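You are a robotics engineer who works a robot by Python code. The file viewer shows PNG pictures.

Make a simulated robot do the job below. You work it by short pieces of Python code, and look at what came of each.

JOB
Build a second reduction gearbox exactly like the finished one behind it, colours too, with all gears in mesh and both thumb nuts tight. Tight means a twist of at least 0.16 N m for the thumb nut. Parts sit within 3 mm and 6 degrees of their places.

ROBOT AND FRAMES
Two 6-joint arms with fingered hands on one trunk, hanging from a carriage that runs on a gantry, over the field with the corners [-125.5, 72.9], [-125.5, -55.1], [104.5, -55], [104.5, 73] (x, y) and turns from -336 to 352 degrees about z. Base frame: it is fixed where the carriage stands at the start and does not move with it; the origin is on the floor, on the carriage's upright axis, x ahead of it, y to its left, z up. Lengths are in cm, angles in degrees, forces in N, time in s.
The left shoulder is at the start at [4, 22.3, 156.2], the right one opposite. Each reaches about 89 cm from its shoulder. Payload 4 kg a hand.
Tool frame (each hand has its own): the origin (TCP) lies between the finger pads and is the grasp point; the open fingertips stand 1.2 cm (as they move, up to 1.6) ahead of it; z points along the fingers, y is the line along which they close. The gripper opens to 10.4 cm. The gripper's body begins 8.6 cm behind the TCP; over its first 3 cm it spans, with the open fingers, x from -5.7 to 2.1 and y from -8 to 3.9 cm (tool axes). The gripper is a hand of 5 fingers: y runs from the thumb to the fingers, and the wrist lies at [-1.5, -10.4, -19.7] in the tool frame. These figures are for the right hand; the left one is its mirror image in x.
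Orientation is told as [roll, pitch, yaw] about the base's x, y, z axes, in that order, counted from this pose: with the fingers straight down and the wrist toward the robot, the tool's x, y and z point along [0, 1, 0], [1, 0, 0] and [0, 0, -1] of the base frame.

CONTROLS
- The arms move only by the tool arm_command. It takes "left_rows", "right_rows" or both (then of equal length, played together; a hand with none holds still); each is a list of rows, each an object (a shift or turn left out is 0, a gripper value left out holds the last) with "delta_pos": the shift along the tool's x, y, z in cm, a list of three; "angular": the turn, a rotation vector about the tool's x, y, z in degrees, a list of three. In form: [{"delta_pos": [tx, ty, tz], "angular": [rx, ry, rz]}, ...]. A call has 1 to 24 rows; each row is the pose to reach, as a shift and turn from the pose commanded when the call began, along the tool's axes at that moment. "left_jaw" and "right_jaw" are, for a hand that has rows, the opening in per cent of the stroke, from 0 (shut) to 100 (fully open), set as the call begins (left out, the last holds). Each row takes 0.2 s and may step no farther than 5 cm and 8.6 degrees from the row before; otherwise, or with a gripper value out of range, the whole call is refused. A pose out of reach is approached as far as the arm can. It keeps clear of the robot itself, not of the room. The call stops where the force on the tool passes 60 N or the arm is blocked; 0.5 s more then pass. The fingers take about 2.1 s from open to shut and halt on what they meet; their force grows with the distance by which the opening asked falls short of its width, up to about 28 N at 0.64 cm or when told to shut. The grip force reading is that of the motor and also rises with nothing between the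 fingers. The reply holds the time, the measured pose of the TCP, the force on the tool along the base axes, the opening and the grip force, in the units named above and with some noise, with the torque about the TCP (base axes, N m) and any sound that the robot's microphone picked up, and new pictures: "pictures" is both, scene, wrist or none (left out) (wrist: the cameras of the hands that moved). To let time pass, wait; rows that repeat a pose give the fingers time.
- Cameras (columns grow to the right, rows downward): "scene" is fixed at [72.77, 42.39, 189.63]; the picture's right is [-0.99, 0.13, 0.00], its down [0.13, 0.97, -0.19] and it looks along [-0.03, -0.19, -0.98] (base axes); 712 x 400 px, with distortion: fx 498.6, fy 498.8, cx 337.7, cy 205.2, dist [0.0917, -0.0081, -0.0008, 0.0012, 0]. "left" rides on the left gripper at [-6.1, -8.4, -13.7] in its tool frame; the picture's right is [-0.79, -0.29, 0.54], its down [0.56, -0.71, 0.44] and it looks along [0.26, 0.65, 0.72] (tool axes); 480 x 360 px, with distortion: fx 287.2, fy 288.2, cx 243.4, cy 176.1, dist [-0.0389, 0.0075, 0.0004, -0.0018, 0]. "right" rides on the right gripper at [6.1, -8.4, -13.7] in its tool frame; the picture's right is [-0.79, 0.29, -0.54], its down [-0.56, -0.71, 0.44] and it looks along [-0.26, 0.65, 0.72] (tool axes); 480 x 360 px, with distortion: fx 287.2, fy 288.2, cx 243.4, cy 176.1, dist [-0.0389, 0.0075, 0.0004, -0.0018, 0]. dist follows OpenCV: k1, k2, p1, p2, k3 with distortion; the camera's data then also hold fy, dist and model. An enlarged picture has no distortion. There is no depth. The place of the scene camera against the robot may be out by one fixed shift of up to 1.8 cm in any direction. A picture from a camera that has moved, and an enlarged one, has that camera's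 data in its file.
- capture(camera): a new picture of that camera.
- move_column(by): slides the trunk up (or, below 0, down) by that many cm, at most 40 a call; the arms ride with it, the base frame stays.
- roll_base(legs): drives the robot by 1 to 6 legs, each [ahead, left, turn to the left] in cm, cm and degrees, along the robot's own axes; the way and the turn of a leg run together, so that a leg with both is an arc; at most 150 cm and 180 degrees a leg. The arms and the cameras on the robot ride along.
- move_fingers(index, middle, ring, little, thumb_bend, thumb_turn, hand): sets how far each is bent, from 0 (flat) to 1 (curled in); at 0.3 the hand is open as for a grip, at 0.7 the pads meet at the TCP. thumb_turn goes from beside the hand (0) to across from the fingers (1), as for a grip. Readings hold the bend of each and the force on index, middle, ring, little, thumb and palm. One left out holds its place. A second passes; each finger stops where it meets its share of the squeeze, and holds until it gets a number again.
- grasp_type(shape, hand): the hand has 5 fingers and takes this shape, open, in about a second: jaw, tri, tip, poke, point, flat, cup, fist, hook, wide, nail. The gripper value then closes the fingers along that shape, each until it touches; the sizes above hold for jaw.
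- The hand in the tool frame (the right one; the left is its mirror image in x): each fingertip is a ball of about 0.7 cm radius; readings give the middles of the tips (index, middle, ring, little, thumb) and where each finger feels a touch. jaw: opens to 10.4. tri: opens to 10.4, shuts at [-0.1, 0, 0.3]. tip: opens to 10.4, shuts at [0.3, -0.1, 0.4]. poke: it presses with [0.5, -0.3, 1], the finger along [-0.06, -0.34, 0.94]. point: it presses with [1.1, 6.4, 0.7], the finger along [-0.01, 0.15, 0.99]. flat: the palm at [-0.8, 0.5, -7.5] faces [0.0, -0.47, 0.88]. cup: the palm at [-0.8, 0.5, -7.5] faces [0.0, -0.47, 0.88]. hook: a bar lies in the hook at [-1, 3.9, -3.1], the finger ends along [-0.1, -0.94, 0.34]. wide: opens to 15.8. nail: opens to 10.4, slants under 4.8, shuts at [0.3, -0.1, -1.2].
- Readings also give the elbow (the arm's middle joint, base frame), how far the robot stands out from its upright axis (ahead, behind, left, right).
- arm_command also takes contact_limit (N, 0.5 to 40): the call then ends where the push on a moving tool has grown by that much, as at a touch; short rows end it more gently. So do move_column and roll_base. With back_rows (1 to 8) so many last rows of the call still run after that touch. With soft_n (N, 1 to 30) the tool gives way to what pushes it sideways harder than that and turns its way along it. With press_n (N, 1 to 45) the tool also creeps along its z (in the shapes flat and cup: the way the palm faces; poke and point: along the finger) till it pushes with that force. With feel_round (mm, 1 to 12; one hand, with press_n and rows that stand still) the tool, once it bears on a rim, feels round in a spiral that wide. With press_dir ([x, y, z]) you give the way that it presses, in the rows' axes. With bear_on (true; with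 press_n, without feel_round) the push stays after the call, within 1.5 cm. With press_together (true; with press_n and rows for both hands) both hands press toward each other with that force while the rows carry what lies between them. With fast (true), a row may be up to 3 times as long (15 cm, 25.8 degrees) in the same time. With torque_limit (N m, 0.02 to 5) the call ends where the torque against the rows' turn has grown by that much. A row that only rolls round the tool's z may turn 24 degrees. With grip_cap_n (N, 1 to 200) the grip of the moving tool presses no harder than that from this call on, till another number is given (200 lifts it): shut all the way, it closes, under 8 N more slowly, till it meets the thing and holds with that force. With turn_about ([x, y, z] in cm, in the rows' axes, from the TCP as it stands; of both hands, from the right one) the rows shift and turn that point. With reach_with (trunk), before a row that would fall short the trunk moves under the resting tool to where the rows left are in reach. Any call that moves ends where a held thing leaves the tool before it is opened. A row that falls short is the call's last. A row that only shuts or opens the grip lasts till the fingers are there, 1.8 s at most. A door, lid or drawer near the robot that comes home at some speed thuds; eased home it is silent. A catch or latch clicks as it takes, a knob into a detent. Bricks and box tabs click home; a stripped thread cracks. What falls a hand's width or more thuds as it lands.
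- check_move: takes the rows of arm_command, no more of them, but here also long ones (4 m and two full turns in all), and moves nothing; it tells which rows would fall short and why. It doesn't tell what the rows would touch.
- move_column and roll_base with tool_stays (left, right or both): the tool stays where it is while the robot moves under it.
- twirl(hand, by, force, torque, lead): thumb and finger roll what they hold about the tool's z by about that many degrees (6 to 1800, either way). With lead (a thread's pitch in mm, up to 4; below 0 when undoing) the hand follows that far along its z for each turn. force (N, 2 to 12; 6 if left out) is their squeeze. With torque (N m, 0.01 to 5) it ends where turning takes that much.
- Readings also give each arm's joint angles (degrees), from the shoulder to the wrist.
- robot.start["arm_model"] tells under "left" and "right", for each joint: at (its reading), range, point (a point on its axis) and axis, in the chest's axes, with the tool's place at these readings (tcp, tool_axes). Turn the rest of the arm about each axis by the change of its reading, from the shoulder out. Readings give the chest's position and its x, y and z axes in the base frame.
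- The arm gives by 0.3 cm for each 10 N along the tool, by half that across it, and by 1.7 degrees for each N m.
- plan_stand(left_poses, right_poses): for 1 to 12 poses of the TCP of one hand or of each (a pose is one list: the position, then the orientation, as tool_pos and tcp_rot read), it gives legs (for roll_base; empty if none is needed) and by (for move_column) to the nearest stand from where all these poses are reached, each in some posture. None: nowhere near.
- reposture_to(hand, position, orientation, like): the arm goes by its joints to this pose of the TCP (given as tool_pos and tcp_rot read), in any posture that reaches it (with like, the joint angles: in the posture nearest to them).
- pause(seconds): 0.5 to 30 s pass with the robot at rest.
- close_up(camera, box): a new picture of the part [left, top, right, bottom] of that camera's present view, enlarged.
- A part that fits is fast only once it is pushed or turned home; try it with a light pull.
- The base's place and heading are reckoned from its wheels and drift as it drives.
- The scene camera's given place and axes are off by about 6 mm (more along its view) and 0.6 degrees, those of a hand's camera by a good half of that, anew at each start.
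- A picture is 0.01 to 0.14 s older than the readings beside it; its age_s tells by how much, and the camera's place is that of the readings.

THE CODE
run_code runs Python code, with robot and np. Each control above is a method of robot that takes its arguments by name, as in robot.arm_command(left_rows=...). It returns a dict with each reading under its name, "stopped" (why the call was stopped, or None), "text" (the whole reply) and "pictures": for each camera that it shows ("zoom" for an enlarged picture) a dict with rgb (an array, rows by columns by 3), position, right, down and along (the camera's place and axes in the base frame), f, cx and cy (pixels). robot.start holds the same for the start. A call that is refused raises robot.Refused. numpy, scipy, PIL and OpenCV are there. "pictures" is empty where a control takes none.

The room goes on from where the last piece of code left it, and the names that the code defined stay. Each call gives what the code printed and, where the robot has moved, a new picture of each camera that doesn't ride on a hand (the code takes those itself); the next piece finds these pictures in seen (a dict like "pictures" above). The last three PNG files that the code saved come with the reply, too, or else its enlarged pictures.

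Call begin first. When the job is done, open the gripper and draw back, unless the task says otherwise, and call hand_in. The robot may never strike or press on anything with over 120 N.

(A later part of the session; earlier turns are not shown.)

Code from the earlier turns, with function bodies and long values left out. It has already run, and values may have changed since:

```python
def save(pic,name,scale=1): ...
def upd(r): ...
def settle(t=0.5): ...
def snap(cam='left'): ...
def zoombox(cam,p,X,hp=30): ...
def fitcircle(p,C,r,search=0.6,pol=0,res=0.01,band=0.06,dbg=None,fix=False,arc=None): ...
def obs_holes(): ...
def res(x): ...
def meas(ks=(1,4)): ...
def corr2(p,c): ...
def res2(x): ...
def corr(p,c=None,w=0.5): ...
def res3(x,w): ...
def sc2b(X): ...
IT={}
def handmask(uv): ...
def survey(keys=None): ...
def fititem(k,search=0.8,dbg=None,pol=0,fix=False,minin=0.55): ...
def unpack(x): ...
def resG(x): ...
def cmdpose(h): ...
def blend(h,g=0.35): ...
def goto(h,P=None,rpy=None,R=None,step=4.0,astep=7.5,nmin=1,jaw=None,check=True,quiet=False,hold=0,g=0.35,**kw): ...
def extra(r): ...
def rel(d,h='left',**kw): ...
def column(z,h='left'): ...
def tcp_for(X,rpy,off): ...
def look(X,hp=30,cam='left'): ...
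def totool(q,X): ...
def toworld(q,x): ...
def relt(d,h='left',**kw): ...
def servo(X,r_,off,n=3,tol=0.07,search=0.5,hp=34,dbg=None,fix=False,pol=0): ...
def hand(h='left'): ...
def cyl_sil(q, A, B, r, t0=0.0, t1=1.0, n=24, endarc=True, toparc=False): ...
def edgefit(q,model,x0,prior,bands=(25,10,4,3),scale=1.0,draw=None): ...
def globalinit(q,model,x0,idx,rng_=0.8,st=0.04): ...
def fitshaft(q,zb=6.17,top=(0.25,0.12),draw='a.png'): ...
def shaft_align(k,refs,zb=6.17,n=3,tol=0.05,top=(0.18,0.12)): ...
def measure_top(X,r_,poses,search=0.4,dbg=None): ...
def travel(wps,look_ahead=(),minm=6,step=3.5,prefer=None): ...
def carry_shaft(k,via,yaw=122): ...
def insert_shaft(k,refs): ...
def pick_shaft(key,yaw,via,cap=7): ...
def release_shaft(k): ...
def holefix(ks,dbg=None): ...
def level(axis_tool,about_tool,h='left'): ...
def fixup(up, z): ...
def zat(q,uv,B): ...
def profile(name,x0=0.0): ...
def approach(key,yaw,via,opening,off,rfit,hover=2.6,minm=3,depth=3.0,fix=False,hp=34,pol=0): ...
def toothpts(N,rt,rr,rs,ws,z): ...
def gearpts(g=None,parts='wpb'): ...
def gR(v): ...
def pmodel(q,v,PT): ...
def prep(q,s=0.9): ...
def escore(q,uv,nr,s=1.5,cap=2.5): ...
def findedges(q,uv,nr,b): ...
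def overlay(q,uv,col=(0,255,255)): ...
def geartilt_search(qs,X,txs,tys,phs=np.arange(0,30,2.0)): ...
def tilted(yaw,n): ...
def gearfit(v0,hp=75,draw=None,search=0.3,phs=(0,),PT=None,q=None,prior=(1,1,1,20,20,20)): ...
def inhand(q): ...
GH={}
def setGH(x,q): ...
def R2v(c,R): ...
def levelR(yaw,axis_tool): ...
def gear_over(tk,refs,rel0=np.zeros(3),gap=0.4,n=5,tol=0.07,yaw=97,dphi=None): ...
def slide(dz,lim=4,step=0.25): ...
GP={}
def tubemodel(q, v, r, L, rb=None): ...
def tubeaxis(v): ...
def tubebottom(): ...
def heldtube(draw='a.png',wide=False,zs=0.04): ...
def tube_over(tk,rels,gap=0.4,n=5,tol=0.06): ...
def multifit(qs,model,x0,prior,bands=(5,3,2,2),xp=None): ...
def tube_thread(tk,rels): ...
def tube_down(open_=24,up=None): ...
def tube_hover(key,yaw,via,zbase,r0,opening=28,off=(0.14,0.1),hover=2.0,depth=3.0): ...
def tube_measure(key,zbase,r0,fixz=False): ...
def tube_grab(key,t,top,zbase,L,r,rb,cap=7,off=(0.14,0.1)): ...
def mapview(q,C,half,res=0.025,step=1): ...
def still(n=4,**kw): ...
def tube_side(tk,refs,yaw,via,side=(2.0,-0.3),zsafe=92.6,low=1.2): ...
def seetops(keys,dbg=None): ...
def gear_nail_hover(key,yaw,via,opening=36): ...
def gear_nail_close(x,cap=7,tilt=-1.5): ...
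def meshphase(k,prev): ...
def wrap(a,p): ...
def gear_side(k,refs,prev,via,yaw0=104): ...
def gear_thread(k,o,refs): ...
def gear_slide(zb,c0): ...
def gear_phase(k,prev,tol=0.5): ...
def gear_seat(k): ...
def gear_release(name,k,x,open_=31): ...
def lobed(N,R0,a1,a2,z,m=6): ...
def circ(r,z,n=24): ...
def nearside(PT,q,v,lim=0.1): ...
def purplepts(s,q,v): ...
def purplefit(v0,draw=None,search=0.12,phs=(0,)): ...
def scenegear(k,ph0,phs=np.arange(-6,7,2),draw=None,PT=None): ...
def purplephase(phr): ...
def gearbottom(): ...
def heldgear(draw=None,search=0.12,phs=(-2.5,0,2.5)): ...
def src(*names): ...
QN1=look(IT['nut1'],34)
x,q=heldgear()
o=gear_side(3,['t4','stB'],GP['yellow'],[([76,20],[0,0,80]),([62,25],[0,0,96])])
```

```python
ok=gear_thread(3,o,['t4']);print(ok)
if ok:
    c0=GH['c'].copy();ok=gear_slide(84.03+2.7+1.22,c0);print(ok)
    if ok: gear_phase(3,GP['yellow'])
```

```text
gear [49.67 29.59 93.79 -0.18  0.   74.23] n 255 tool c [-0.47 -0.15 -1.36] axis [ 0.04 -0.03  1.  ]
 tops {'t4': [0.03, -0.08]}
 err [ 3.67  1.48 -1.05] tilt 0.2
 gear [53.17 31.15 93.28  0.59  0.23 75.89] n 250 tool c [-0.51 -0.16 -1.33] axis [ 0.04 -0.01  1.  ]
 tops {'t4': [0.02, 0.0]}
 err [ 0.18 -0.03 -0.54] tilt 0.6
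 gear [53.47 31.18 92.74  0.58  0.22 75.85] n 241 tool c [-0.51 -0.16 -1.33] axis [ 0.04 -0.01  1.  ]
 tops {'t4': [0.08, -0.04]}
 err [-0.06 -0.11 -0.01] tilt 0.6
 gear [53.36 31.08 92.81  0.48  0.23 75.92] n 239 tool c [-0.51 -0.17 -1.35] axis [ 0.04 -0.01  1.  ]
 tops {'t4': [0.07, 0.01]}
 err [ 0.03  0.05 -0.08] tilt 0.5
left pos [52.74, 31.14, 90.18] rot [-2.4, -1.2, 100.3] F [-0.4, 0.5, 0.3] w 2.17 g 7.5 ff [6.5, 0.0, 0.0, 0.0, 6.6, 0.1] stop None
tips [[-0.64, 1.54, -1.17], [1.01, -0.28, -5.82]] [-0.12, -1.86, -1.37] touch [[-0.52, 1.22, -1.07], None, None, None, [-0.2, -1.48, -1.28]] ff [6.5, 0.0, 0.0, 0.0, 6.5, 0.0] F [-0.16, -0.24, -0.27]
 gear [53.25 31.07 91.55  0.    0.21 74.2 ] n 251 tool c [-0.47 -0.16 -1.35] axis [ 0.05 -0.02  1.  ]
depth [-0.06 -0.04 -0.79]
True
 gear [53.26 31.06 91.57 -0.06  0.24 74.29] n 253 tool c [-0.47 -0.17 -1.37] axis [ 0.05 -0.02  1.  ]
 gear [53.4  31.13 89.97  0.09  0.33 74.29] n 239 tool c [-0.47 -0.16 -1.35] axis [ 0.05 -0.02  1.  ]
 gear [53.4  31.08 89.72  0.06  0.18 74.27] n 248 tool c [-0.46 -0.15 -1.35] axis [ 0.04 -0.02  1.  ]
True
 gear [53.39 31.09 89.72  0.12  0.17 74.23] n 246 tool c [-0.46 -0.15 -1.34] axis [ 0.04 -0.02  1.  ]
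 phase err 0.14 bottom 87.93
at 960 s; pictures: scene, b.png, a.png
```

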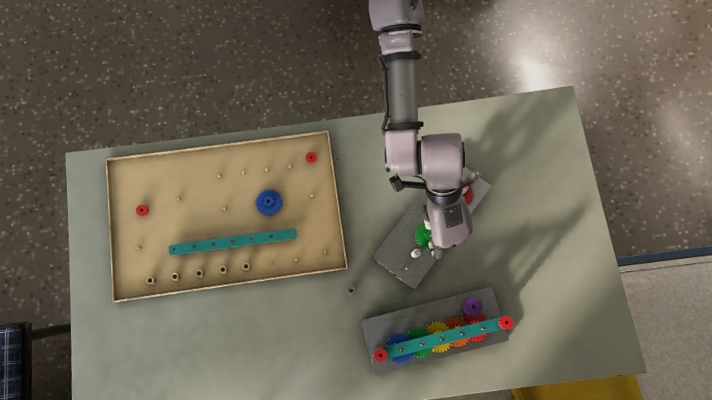

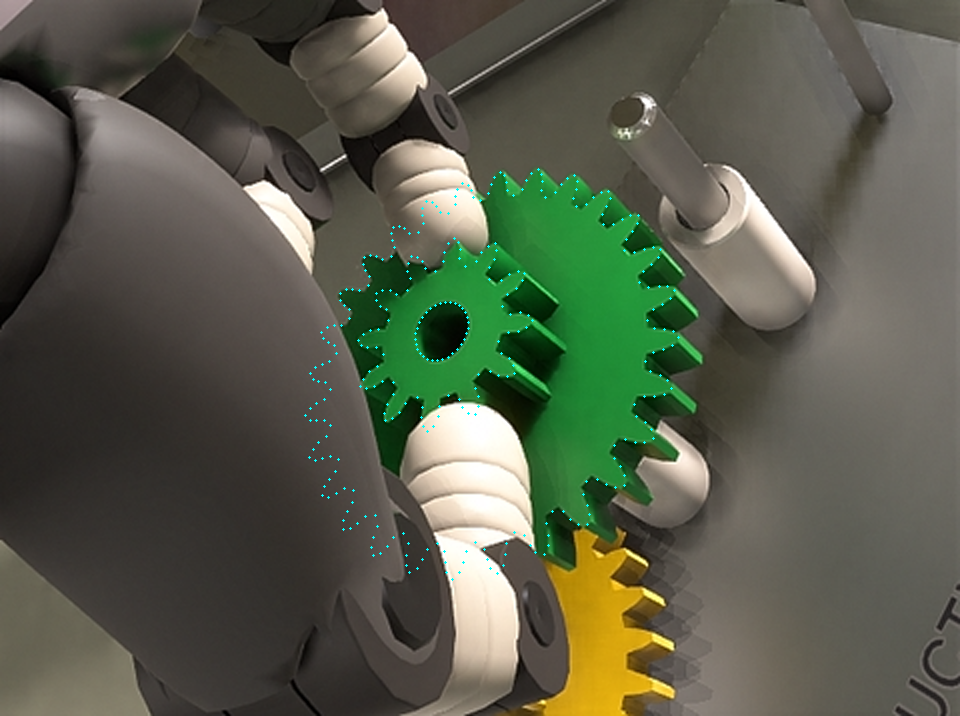

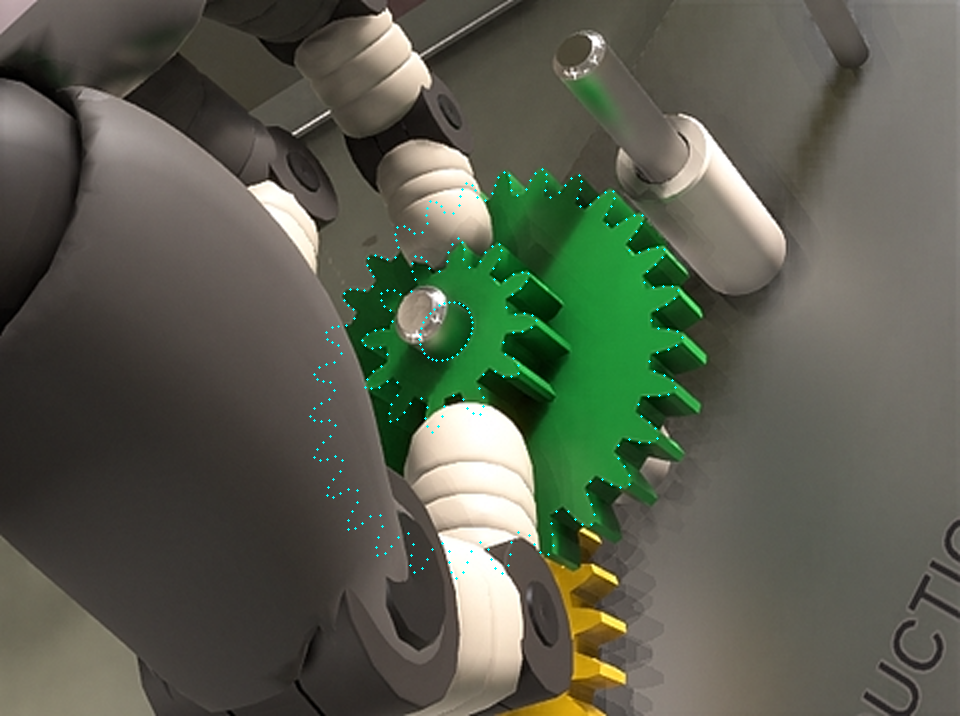

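```python
d,x=gear_seat(3)
if d<0.15: x=gear_release('green',3,x);print(x)
```

```text
gear [53.39 31.09 89.72  0.15  0.13 74.22] n 246 tool c [-0.46 -0.15 -1.34] axis [ 0.04 -0.02  1.  ]
left pos [52.91, 31.12, 87.01] rot [-2.4, -1.2, 100.3] F [0.1, -0.6, 0.1] w 2.16 g 7.1 ff [6.5, 0.0, 0.1, 0.1, 6.7, 0.0] stop None
tips [[-0.64, 1.54, -1.17], [1.01, -0.28, -5.82]] [-0.12, -1.86, -1.37] touch [[-0.62, 1.21, -1.11], None, None, None, [-0.11, -1.55, -1.26]] ff [6.5, 0.0, 0.1, 0.0, 6.6, 0.1] F [-0.12, -0.17, -0.09]
 gear [53.37 31.   88.4  -0.3   0.22 74.56] n 229 tool c [-0.48 -0.19 -1.39] axis [ 0.05 -0.03  1.  ]
above seat -0.12
tips [[-0.8, 2.16, -1.17], [0.94, -0.44, -4.75]] [0.01, -2.39, -1.33] touch [None, None, None, None, [-0.28, -2.22, -0.51]] ff [0.1, 0.0, 0.1, 0.0, 0.5, 0.1] F [0.25, 0.12, 0.34]
left pos [52.94, 31.17, 93.67] rot [-2.4, -1.2, 100.3] F [0.6, -0.7, 0.5] w 3.23 g 0.1 ff [0.0, 0.0, 0.0, 0.0, 0.1, 0.0] stop None
 gear [53.3  31.16 88.26 -0.38 -0.13 74.68] n 330 tool c [-2.86  3.63  6.29] axis [-0.   -0.01  1.  ]
[53.3  31.16 88.26 -0.38 -0.13 74.68]
at 971 s; pictures: scene, a.png, b.png
```

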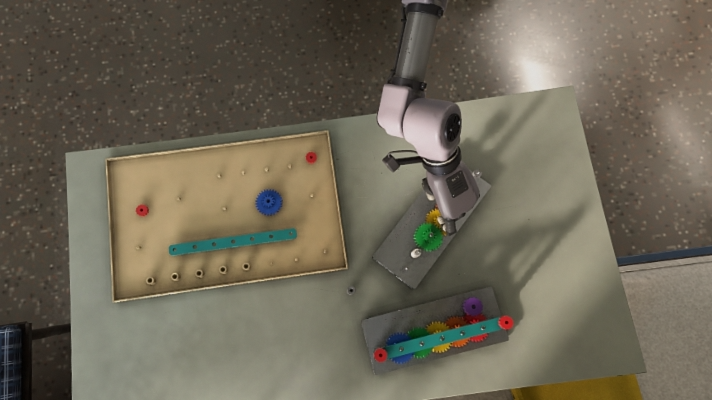

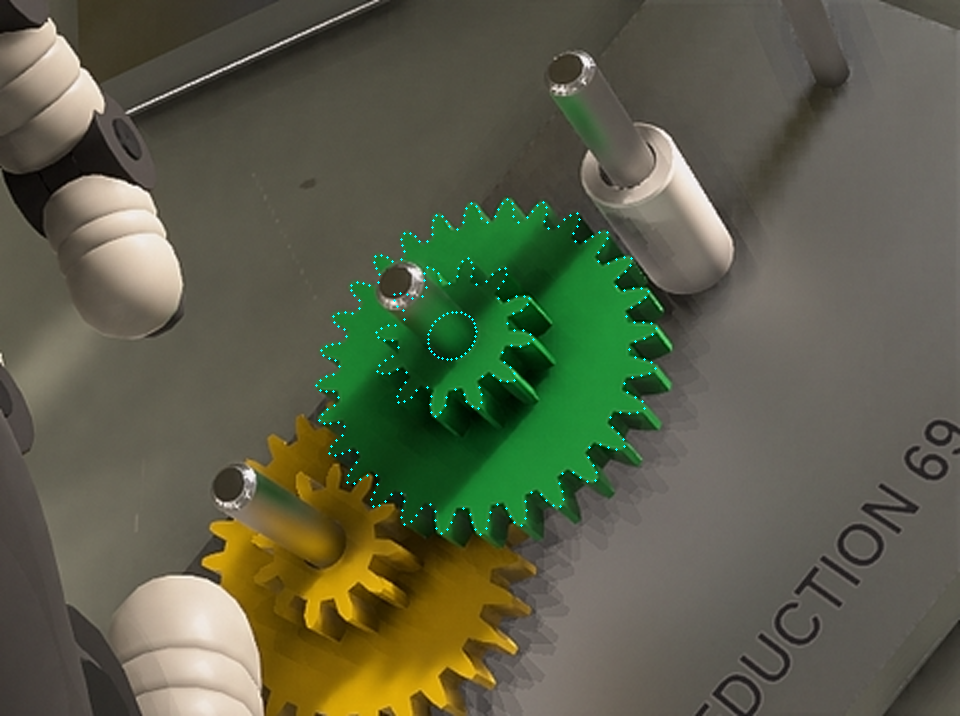

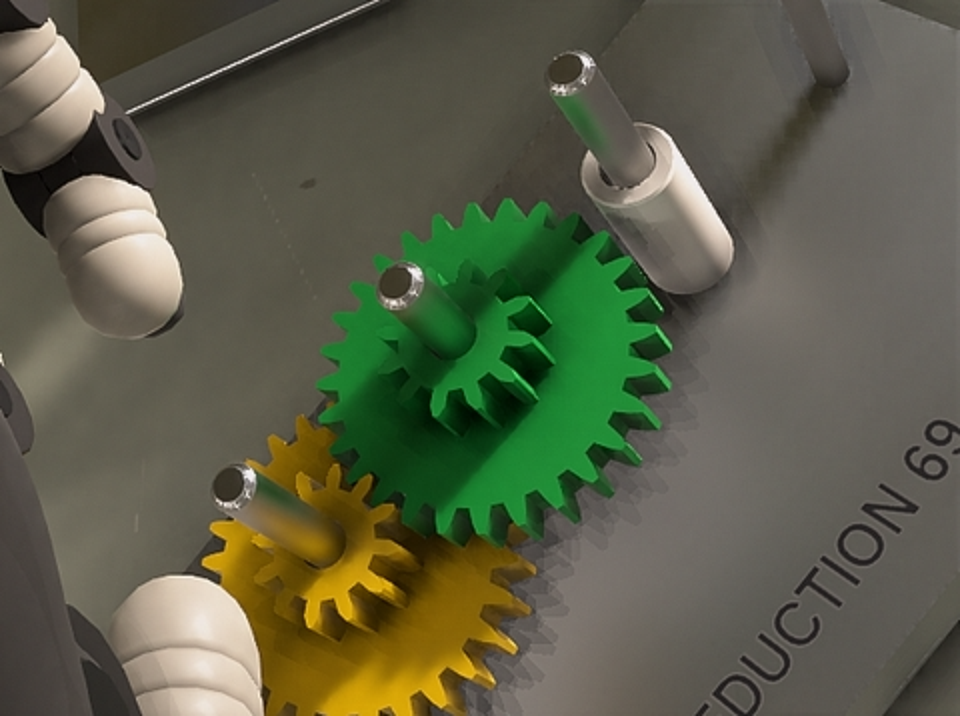

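```python
travel([([68,20,95],[0,0,92])],[([85.6,18.4,83],[0,0,85])])
x=gear_nail_hover('blue',85,[([84,18.4,92],[0,0,85])]);print(scenegear(3,GP['green'][5]))
```

```text
left pos [68.0, 19.96, 94.95] rot [0.3, -0.2, 92.1] F [-0.1, 0.7, 0.4] w 3.23 g 0.0 ff [0.0, 0.1, 0.1, 0.0, 0.0, 0.0] stop None
left pos [85.19, 18.36, 85.42] rot [-0.1, 0.1, 85.0] F [-0.5, 0.1, 0.5] w 3.6 g 0.1 ff [0.0, 0.1, 0.0, 0.1, 0.0, 0.0] stop None
 gear [85.61 18.41 83.98 -0.18 -0.15  0.07] n 307 tool c [-0.3  -0.13  1.32] axis [-0. -0.  1.]
 gear [85.59 18.42 84.   -0.06 -0.12  0.05] n 262 tool c [-0.38 -0.2  -1.2 ] axis [-0. -0.  1.]
 gear [85.65 18.4  84.02 -0.03 -0.11  0.02] n 272 tool c [-0.41 -0.07 -1.12] axis [-0.  0.  1.]
tips [[-0.83, 2.37, -1.18], [1.04, -0.42, -4.73]] [0.06, -2.65, -1.34] touch [[-1.14, 1.96, -0.51], None, None, None, [-0.56, -2.19, -0.5]] ff [2.2, 0.1, 0.1, 0.0, 0.5, 0.0] F [0.03, -0.33, 1.83]
 gear [85.51 18.35 83.95 -0.14 -0.18  0.07] n 268 tool c [-0.41 -0.13 -1.33] axis [-0. -0.  1.]
 gear [52.35 31.31 88.38  0.    0.   74.78] n 327 tool c [52.35 31.31 88.38] axis [ 0.  0. -1.]
[52.35 31.31 88.38  0.    0.   74.38]
at 981 s; pictures: scene, a.png
```

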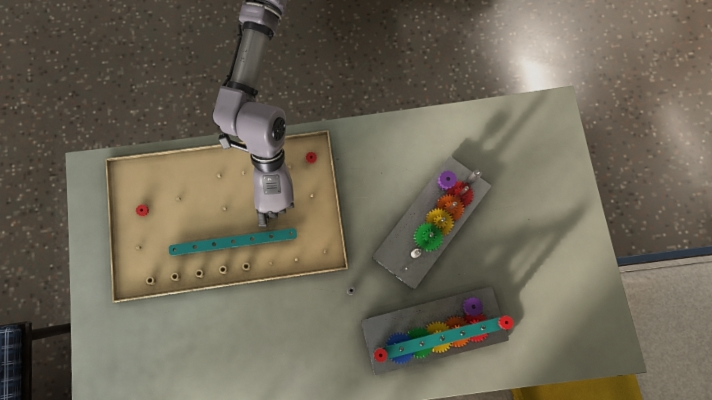

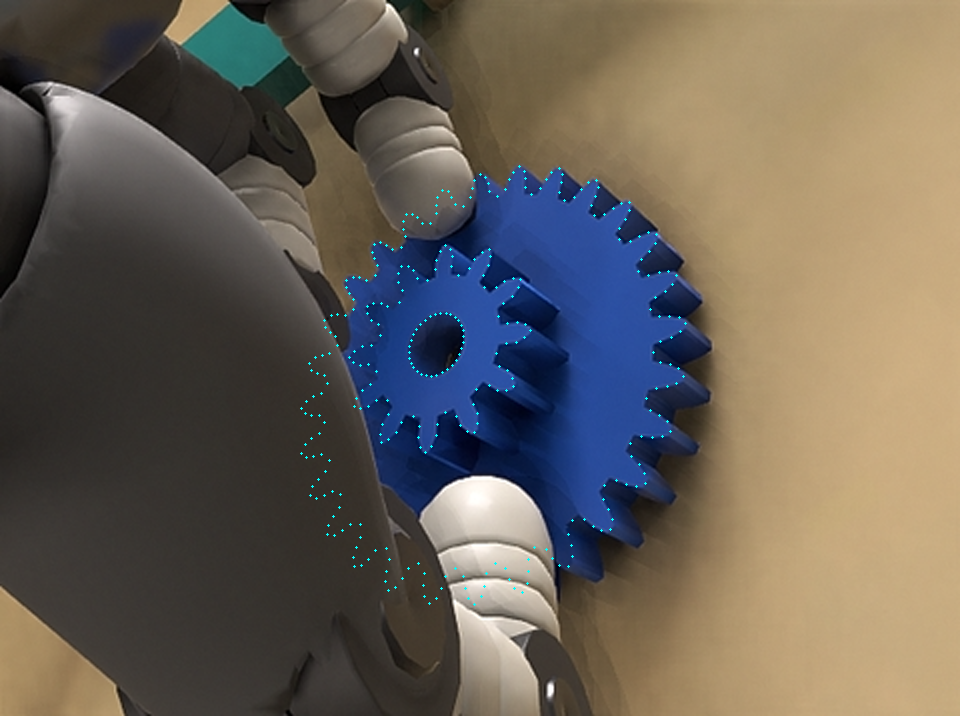

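```python
x,q=gear_nail_close(x)
```

```text
tips [[-0.84, 2.61, -1.09], [1.04, -0.42, -4.73]] [-0.13, -2.67, -1.33] touch [[-1.21, 2.2, -0.37], None, None, None, [-0.47, -2.38, -0.49]] ff [2.2, 0.0, 0.0, 0.0, 3.1, 0.1] F [-0.42, -0.58, 5.37]
tips [[-0.77, 1.83, -1.19], [1.05, -0.27, -5.77]] [-0.03, -1.84, -1.41] touch [[-0.7, 1.42, -1.16], None, None, None, [-0.25, -1.52, -0.97]] ff [6.9, 0.1, 0.1, 0.0, 9.2, 0.0] F [0.09, -0.05, 4.7]
left pos [85.14, 18.46, 82.66] rot [-0.2, -1.3, 84.9] F [0.09, -0.05, 4.7] w 2.41 g 6.9 ff [6.9, 0.1, 0.1, 0.0, 9.2, 0.0] stop None
 gear [85.67 18.49 83.99  0.07 -0.09 -0.86] n 266 tool c [-0.47  0.02 -1.38] axis [ 0.   -0.02  1.  ]
left pos [85.13, 18.49, 82.96] rot [-0.1, -1.3, 84.9] F [0.6, 0.5, 0.0] w 2.34 g 7.0 ff [5.7, 0.0, 0.0, 0.0, 5.5, 0.0] stop None
tips [[-0.77, 1.83, -1.19], [1.05, -0.27, -5.77]] [-0.03, -1.84, -1.41] touch [[-0.54, 1.36, -1.06], None, None, None, [-0.1, -1.26, -1.3]] ff [5.7, 0.1, 0.1, 0.0, 5.5, 0.0] F [-0.02, 0.03, -0.04]
 gear [85.61 18.43 84.35  1.14  0.59 -1.18] n 264 tool c [-0.47 -0.01 -1.35] axis [ 0.01 -0.01  1.  ]
at 988 s; pictures: scene, b.png, a.png
```

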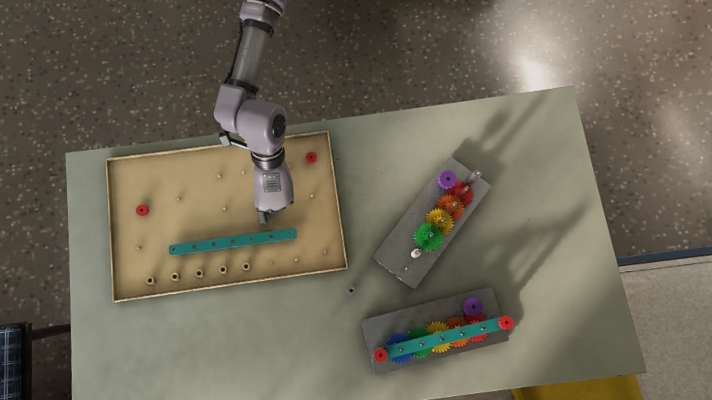

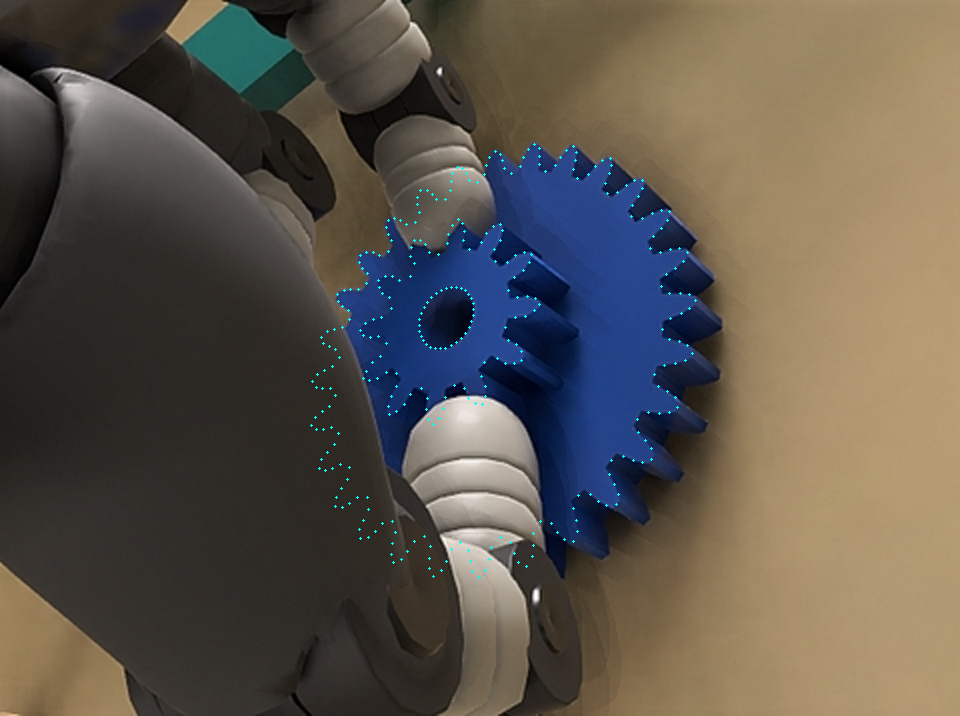

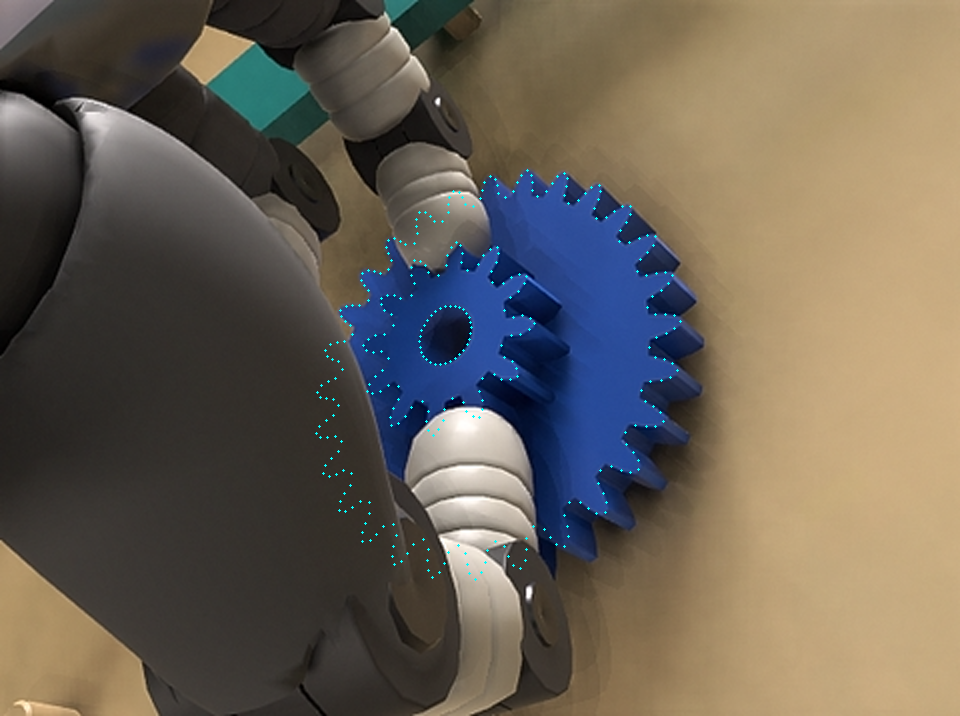

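```python
rel([0,0,1.2],step=0.4,quiet=True);settle(1);hand();x,q=heldgear()
assert abs(GH['c'][2]+1.35)<0.15
rel([0,0,8.5],step=1.2);settle();hand();x,q=heldgear()
o=gear_side(4,['stB'],GP['green'],[([66,26],[0,0,96])]);print(o)
```

```text
tips [[-0.77, 1.83, -1.19], [1.05, -0.27, -5.77]] [-0.08, -1.87, -1.42] touch [[-0.62, 1.37, -1.13], None, None, None, [-0.13, -1.31, -1.3]] ff [5.6, 0.1, 0.0, 0.1, 5.5, 0.0] F [-0.22, -0.1, -0.49]
 gear [85.57 18.39 85.41  1.23  0.64 -1.19] n 267 tool c [-0.47 -0.   -1.34] axis [ 0.01 -0.    1.  ]
left pos [85.17, 18.31, 92.71] rot [-0.1, -1.4, 84.9] F [0.3, 0.2, 0.5] w 2.36 g 6.9 ff [5.6, 0.0, 0.0, 0.0, 5.5, 0.0] stop None
tips [[-0.77, 1.83, -1.19], [1.05, -0.27, -5.77]] [-0.08, -1.87, -1.42] touch [[-0.54, 1.44, -1.08], None, None, None, [-0.09, -1.37, -1.31]] ff [5.5, 0.1, 0.1, 0.1, 5.5, 0.0] F [-0.2, -0.16, -0.47]
 gear [85.67 18.22 94.04  1.03  0.64 -1.24] n 267 tool c [-0.47 -0.   -1.34] axis [ 0.01 -0.01  1.  ]
yaw 98.09387353946121
left pos [52.07, 32.62, 92.49] rot [-0.7, -0.6, 97.9] F [0.0, -0.4, -0.1] w 2.29 g 7.2 ff [5.7, 0.1, 0.0, 0.1, 5.8, 0.0] stop None
tips [[-0.77, 1.83, -1.19], [1.05, -0.27, -5.77]] [0.03, -1.83, -1.39] touch [[-0.65, 1.35, -1.21], None, None, None, [-0.15, -1.31, -1.26]] ff [5.6, 0.1, 0.0, 0.0, 5.8, 0.0] F [0.1, 0.37, -0.34]
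 gear [52.49 32.75 93.87 -1.47 -0.18 11.79] n 250 tool c [-0.48  0.01 -1.37] axis [ 0.01 -0.04  1.  ]
 tops {'t4': [0.06, -0.03], 'stB': [-0.04, -0.02]}
{'t4': array([ 0.06, -0.03,  0.  ]), 'stB': array([-0.04, -0.02,  0.  ])}
at 998 s; pictures: scene, a.png, c.png
```

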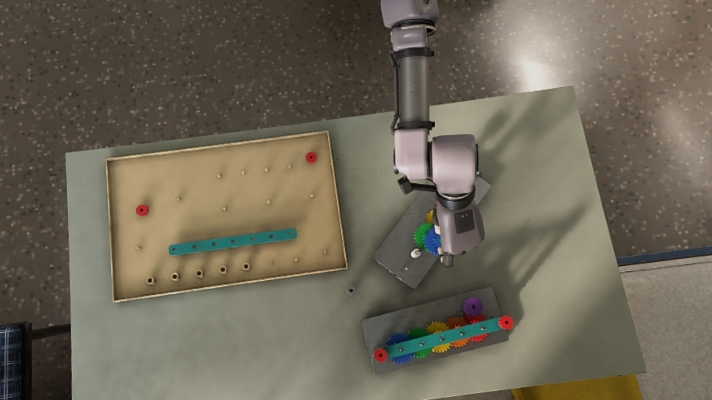

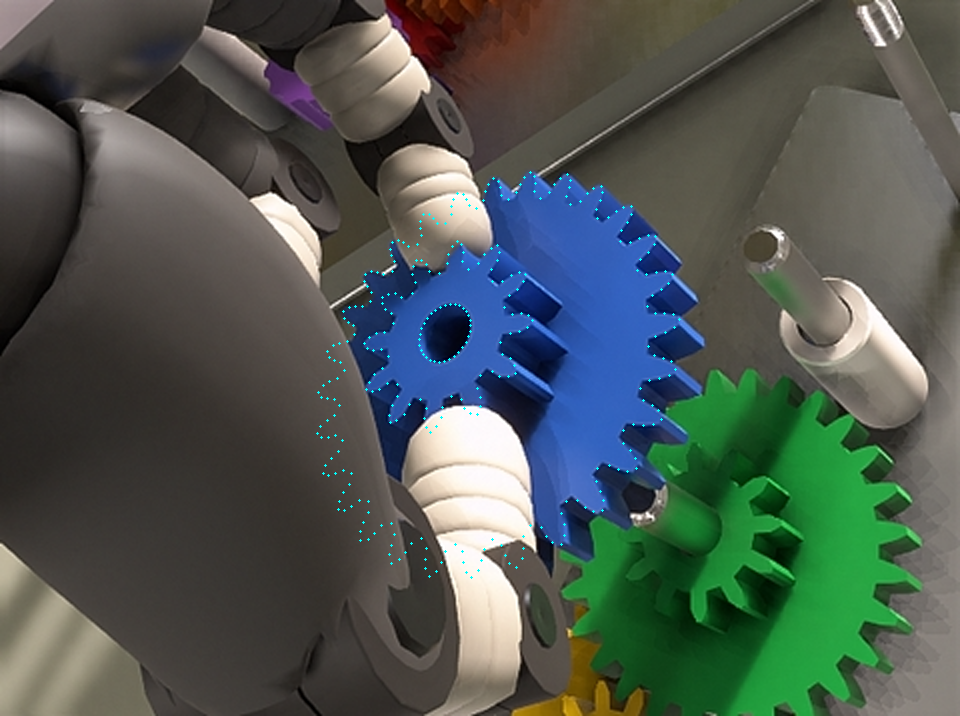

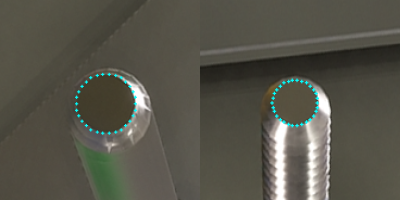

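```python
ok=gear_thread(4,o,['stB']);print(ok)
if ok:
    c0=GH['c'].copy();ok=gear_slide(84.03+3.6+1.22,c0);print(ok)
    if ok: gear_phase(4,GP['green'])
```

```text
gear [52.5  32.75 93.87 -1.44 -0.17 11.79] n 249 tool c [-0.48  0.01 -1.37] axis [ 0.01 -0.04  1.  ]
 tops {'stB': [-0.04, -0.02]}
 err [ 3.75  1.19 -1.13] tilt 1.4
 gear [56.29 33.99 93.2  -0.35 -0.21 12.3 ] n 253 tool c [-0.48  0.02 -1.36] axis [ 0.01 -0.04  1.  ]
 tops {'stB': [-0.04, 0.06]}
 err [-0.04  0.   -0.47] tilt 0.4
 gear [56.15 33.85 92.64 -0.42 -0.08 12.37] n 252 tool c [-0.48  0.02 -1.36] axis [ 0.01 -0.04  1.  ]
 tops {'stB': [-0.04, -0.01]}
 err [0.1  0.07 0.09] tilt 0.4
 gear [56.22 33.74 92.76  1.37  0.33 12.33] n 252 tool c [-0.47 -0.03 -1.32] axis [ 0.02 -0.    1.  ]
 tops {'stB': [-0.0, -0.03]}
 err [ 0.08  0.1  -0.03] tilt 1.4
 gear [56.34 33.9  92.77  0.6  -0.19 12.  ] n 248 tool c [-0.48 -0.05 -1.31] axis [0.01 0.   1.  ]
 tops {'stB': [-0.08, -0.01]}
 err [-0.14 -0.02 -0.03] tilt 0.6
left pos [55.74, 33.87, 89.98] rot [-1.1, -0.4, 98.0] F [1.5, 0.0, 0.4] w 2.27 g 6.9 ff [5.9, 0.1, 0.1, 0.0, 5.6, 0.0] stop None
tips [[-0.77, 1.83, -1.19], [1.05, -0.27, -5.77]] [-0.1, -1.84, -1.3] touch [[-0.59, 1.38, -1.1], None, None, None, [-0.03, -1.23, -1.23]] ff [5.9, 0.0, 0.0, 0.0, 5.8, 0.0] F [0.17, -0.04, -0.02]
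 gear [56.19 33.93 91.3  -0.17 -0.13 11.9 ] n 252 tool c [-0.48 -0.01 -1.31] axis [ 0.02 -0.01  1.  ]
depth [ 0.   -0.01 -1.04]
True
 gear [56.19 33.93 91.3  -0.14 -0.01 11.9 ] n 249 tool c [-0.47 -0.01 -1.31] axis [ 0.02 -0.01  1.  ]
 gear [56.18 33.83 90.81 -0.46 -0.11 11.95] n 253 tool c [-0.48 -0.02 -1.33] axis [ 0.02 -0.02  1.  ]
 gear [56.13 33.93 90.47 -0.29 -0.02 11.98] n 245 tool c [-0.48 -0.01 -1.32] axis [ 0.02 -0.01  1.  ]
True
 gear [56.14 33.93 90.46 -0.35  0.03 12.02] n 248 tool c [-0.48 -0.02 -1.33] axis [ 0.02 -0.01  1.  ]
 phase err -0.07 bottom 88.67
at 1012 s; pictures: scene, b.png, a.png
```

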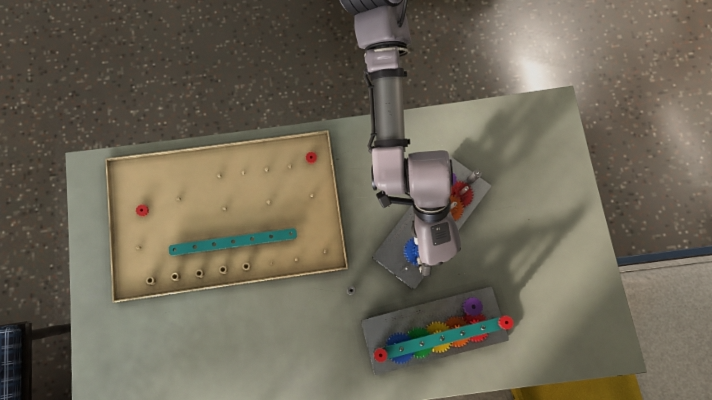

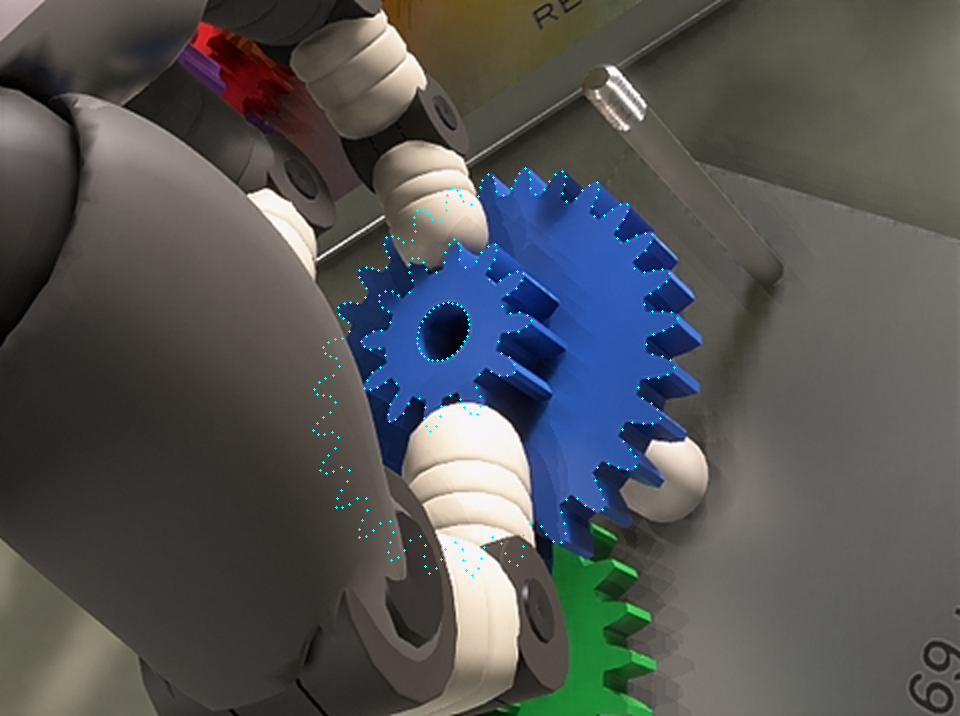

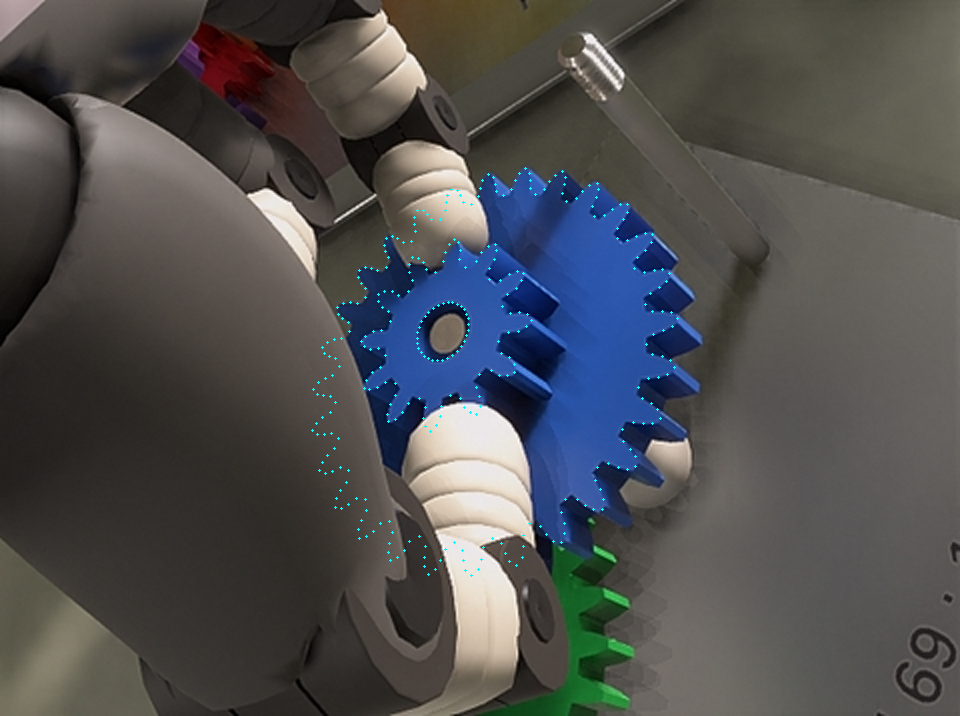

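```python
d,x=gear_seat(4)
if d<0.15: x=gear_release('blue',4,x);print(x)
```

```text
gear [56.12 33.94 90.43 -0.17 -0.12 11.97] n 253 tool c [-0.47 -0.   -1.3 ] axis [ 0.02 -0.01  1.  ]
left pos [55.89, 33.81, 88.08] rot [-1.1, -0.4, 98.0] F [-0.1, -0.1, 0.3] w 2.27 g 6.7 ff [5.9, 0.0, 0.0, 0.0, 5.8, 0.0] stop None
tips [[-0.77, 1.83, -1.19], [1.05, -0.27, -5.77]] [-0.1, -1.84, -1.3] touch [[-0.64, 1.36, -1.15], None, None, None, [-0.07, -1.24, -1.34]] ff [6.0, 0.0, 0.0, 0.0, 5.7, 0.0] F [0.59, -0.05, -0.43]
 gear [56.39 33.87 89.37 -0.42  0.25 11.94] n 240 tool c [-0.49 -0.02 -1.33] axis [ 0.02 -0.02  1.  ]
above seat -0.05
tips [[-0.78, 2.29, -1.17], [0.94, -0.38, -4.64]] [-0.02, -2.35, -1.3] touch None ff [0.1, 0.1, 0.0, 0.0, 0.1, 0.1] F [-0.04, 0.03, -0.07]
left pos [55.94, 33.89, 93.6] rot [-1.1, -0.5, 98.0] F [0.4, -0.6, -0.3] w 3.24 g 0.2 ff [0.0, 0.0, 0.0, 0.0, 0.0, 0.0] stop None
 gear [56.25 33.87 89.2  -0.16  0.21 12.05] n 326 tool c [-2.75  3.59  5.1 ] axis [ 0.01 -0.    1.  ]
[56.25 33.87 89.2  -0.16  0.21 12.05]
at 1022 s; pictures: scene, a.png, b.png
```

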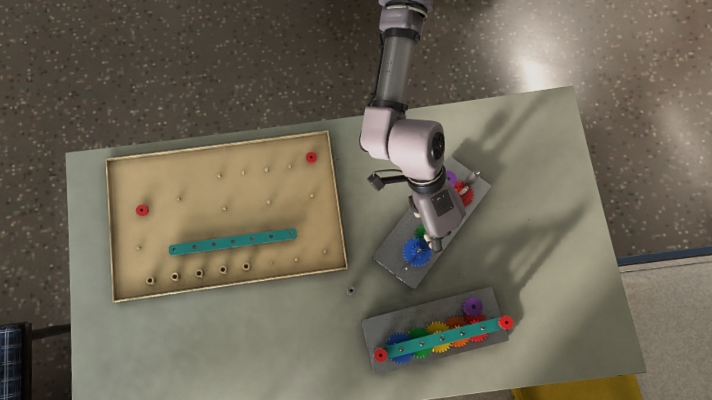

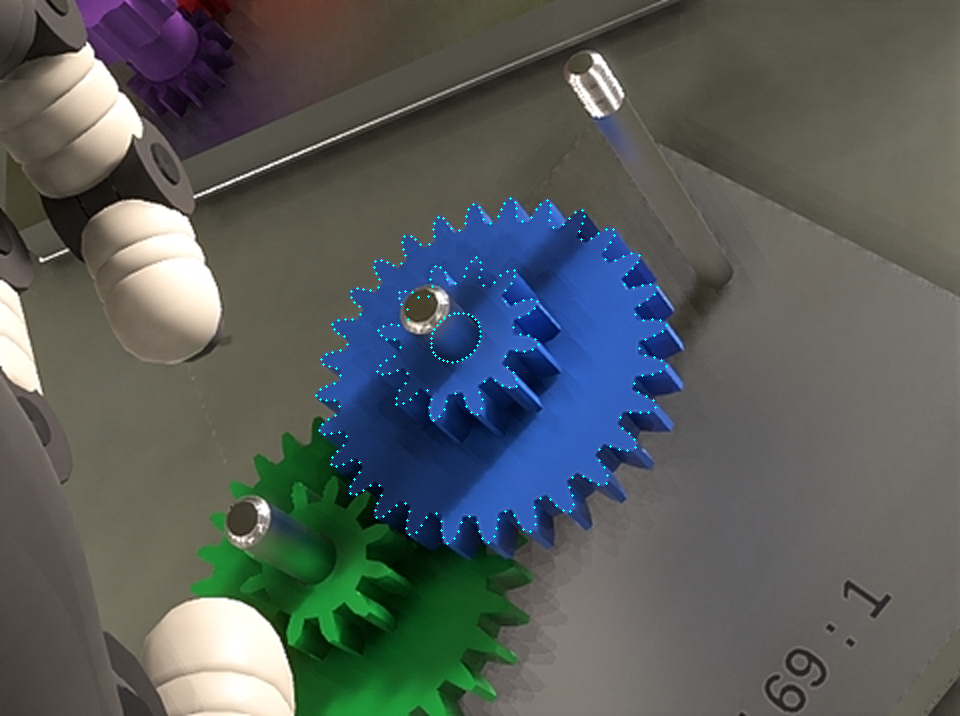

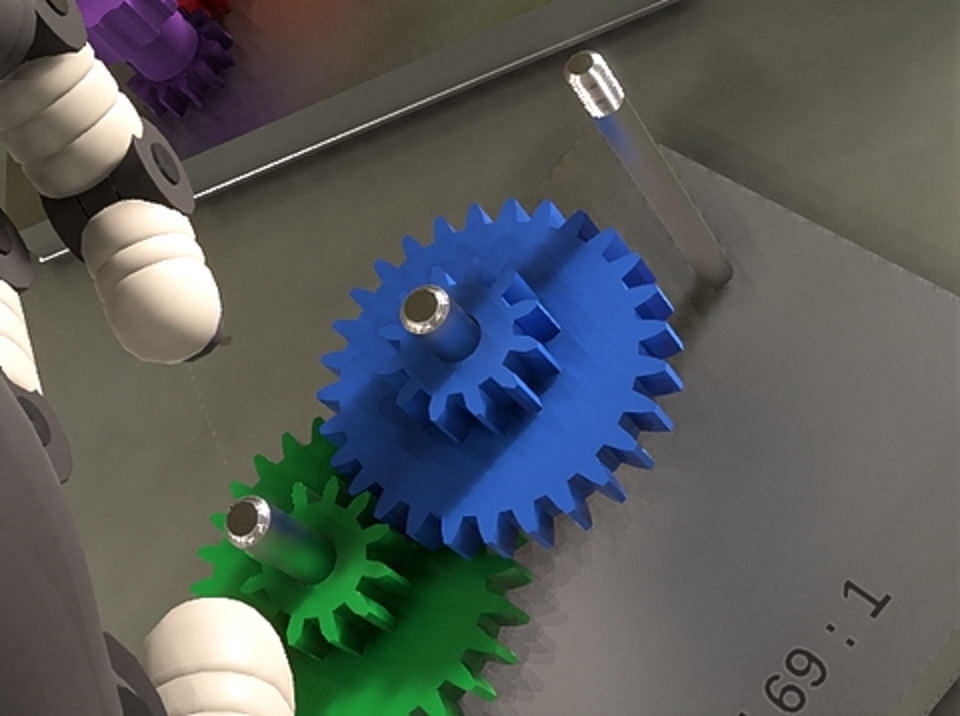

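```python
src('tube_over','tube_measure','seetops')
travel([([64,33,95],[0,0,100])],[([70.6,39.65,86],[0,0,100])])
upd(robot.grasp_type(shape='tri',hand='left'))
xp,t=tube_hover('pil2',100,[],81.96,0.85,opening=28,depth=2.7);print(xp,t);save(snap(),'b.png',2)
```

```text
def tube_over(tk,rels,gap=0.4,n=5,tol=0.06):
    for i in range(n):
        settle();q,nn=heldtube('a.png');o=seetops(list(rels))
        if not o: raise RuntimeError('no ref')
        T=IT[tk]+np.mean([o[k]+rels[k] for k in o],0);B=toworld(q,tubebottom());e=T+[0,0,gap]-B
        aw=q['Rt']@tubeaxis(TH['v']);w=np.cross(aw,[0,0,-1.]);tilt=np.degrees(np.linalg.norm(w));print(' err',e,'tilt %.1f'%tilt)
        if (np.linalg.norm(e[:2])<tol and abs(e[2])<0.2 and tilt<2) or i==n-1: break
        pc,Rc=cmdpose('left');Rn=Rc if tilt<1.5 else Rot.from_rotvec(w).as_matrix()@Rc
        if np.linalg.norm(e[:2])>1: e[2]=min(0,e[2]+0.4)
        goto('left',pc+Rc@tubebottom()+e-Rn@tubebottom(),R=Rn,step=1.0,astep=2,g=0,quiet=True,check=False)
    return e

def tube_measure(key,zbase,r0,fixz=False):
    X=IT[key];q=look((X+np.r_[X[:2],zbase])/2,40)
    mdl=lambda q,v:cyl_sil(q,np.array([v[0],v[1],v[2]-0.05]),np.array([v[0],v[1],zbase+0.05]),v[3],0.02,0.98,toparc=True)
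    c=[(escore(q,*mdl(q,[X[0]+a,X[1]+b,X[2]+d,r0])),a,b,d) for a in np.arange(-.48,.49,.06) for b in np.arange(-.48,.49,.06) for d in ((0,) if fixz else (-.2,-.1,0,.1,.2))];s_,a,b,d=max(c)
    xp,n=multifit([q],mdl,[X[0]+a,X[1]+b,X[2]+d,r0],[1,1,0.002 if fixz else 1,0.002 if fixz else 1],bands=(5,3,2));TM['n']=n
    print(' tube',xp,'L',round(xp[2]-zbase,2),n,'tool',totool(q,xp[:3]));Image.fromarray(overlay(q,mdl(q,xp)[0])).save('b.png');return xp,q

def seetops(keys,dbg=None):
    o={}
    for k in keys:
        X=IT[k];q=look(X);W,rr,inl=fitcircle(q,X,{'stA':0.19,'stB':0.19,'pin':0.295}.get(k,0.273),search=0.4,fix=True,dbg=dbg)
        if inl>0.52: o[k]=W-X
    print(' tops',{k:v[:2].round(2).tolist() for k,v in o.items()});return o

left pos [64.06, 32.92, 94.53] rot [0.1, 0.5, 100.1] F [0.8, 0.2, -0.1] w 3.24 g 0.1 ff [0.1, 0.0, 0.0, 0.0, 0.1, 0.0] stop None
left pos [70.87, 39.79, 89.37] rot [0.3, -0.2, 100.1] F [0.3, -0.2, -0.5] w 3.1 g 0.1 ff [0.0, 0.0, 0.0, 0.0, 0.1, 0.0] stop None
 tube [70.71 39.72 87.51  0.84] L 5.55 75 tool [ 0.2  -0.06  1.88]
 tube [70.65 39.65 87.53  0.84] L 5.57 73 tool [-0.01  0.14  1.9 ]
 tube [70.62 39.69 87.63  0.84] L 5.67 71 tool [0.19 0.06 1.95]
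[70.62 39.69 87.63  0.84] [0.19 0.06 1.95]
at 1031 s; pictures: scene, b.png
```

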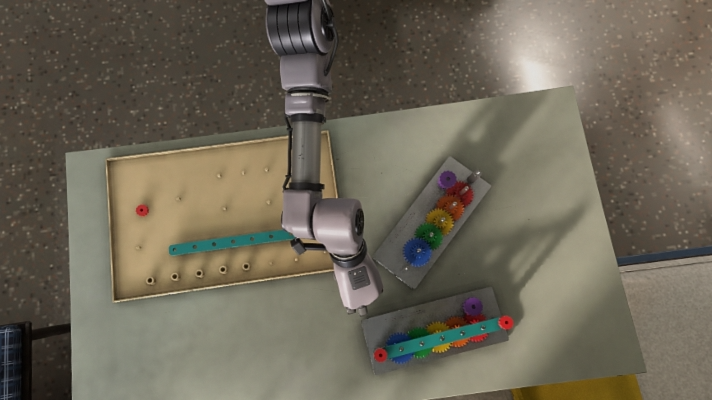

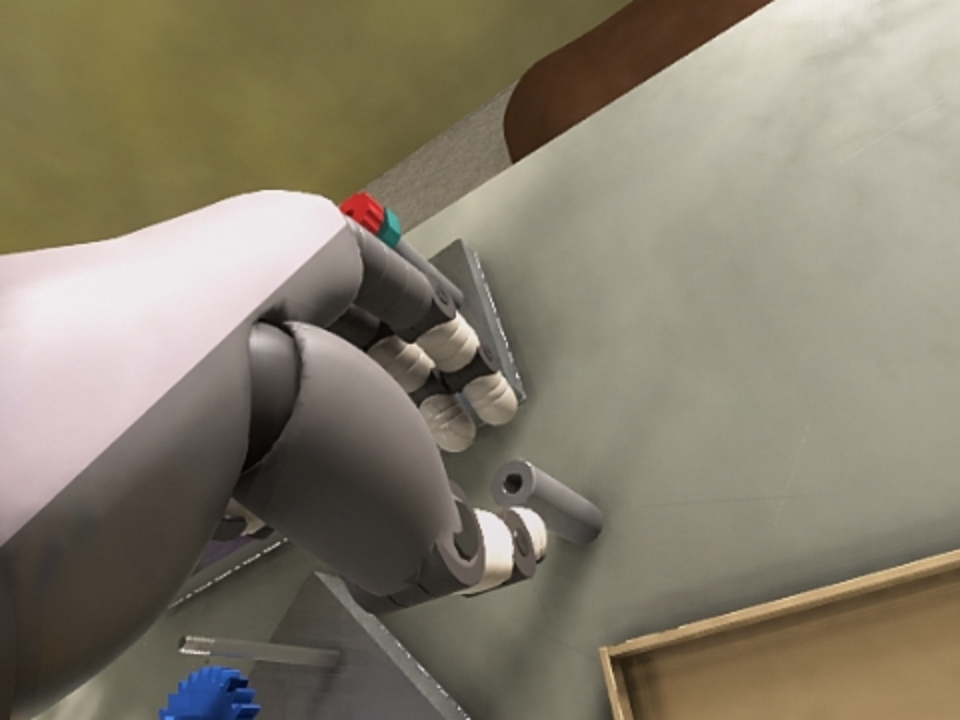

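```python
IT['pil2'][2]=87.52
tube_grab('pil2',t,-0.7,82.02,5.5,0.85,0.40)
```

```text
left pos [71.02, 39.49, 86.79] rot [0.3, -0.2, 100.1] F [0.6, -1.1, -0.1] w 3.1 g 0.0 ff [0.1, 0.0, 0.0, 0.0, 0.0, 0.0] stop None
 tube [70.66 39.64 87.52  0.85] L 5.5 63 tool [ 0.31  0.18 -0.71]
 tube [70.66 39.57 87.52  0.85] L 5.5 64 tool [ 0.07  0.06 -0.79]
tips [[-0.61, 1.03, 0.41], [1.04, 0.95, 0.45]] [0.04, -1.55, 0.3] touch [[-0.41, 0.48, 0.43], [0.71, 0.45, 0.37], None, None, [0.12, -1.05, 0.37]] ff [1.6, 2.5, 0.0, 0.1, 3.9, 0.0] F [0.26, -0.04, 0.01]
top z -0.7902622497937415
tips [[-0.61, 1.03, 0.41], [1.04, 0.95, 0.45]] [-0.02, -1.5, 0.3] touch [[-0.47, 0.46, 0.34], [0.63, 0.45, 0.46], None, None, [0.04, -0.96, 0.28]] ff [2.0, 2.8, 0.0, 0.0, 4.8, 0.0] F [0.29, -0.45, -0.28]
tips [[-0.61, 1.03, 0.41], [1.04, 0.95, 0.45]] [-0.02, -1.5, 0.3] touch [[-0.39, 0.49, 0.37], [0.78, 0.51, 0.41], None, None, [0.07, -0.97, 0.23]] ff [2.3, 3.2, 0.0, 0.0, 5.2, 0.0] F [0.11, -0.05, -0.24]
 tube [ 0.07 -0.31 -0.79 -0.73  1.04] bottom [ 0.   -0.21  4.71] n 76
at 1040 s; pictures: scene, b.png, a.png
```

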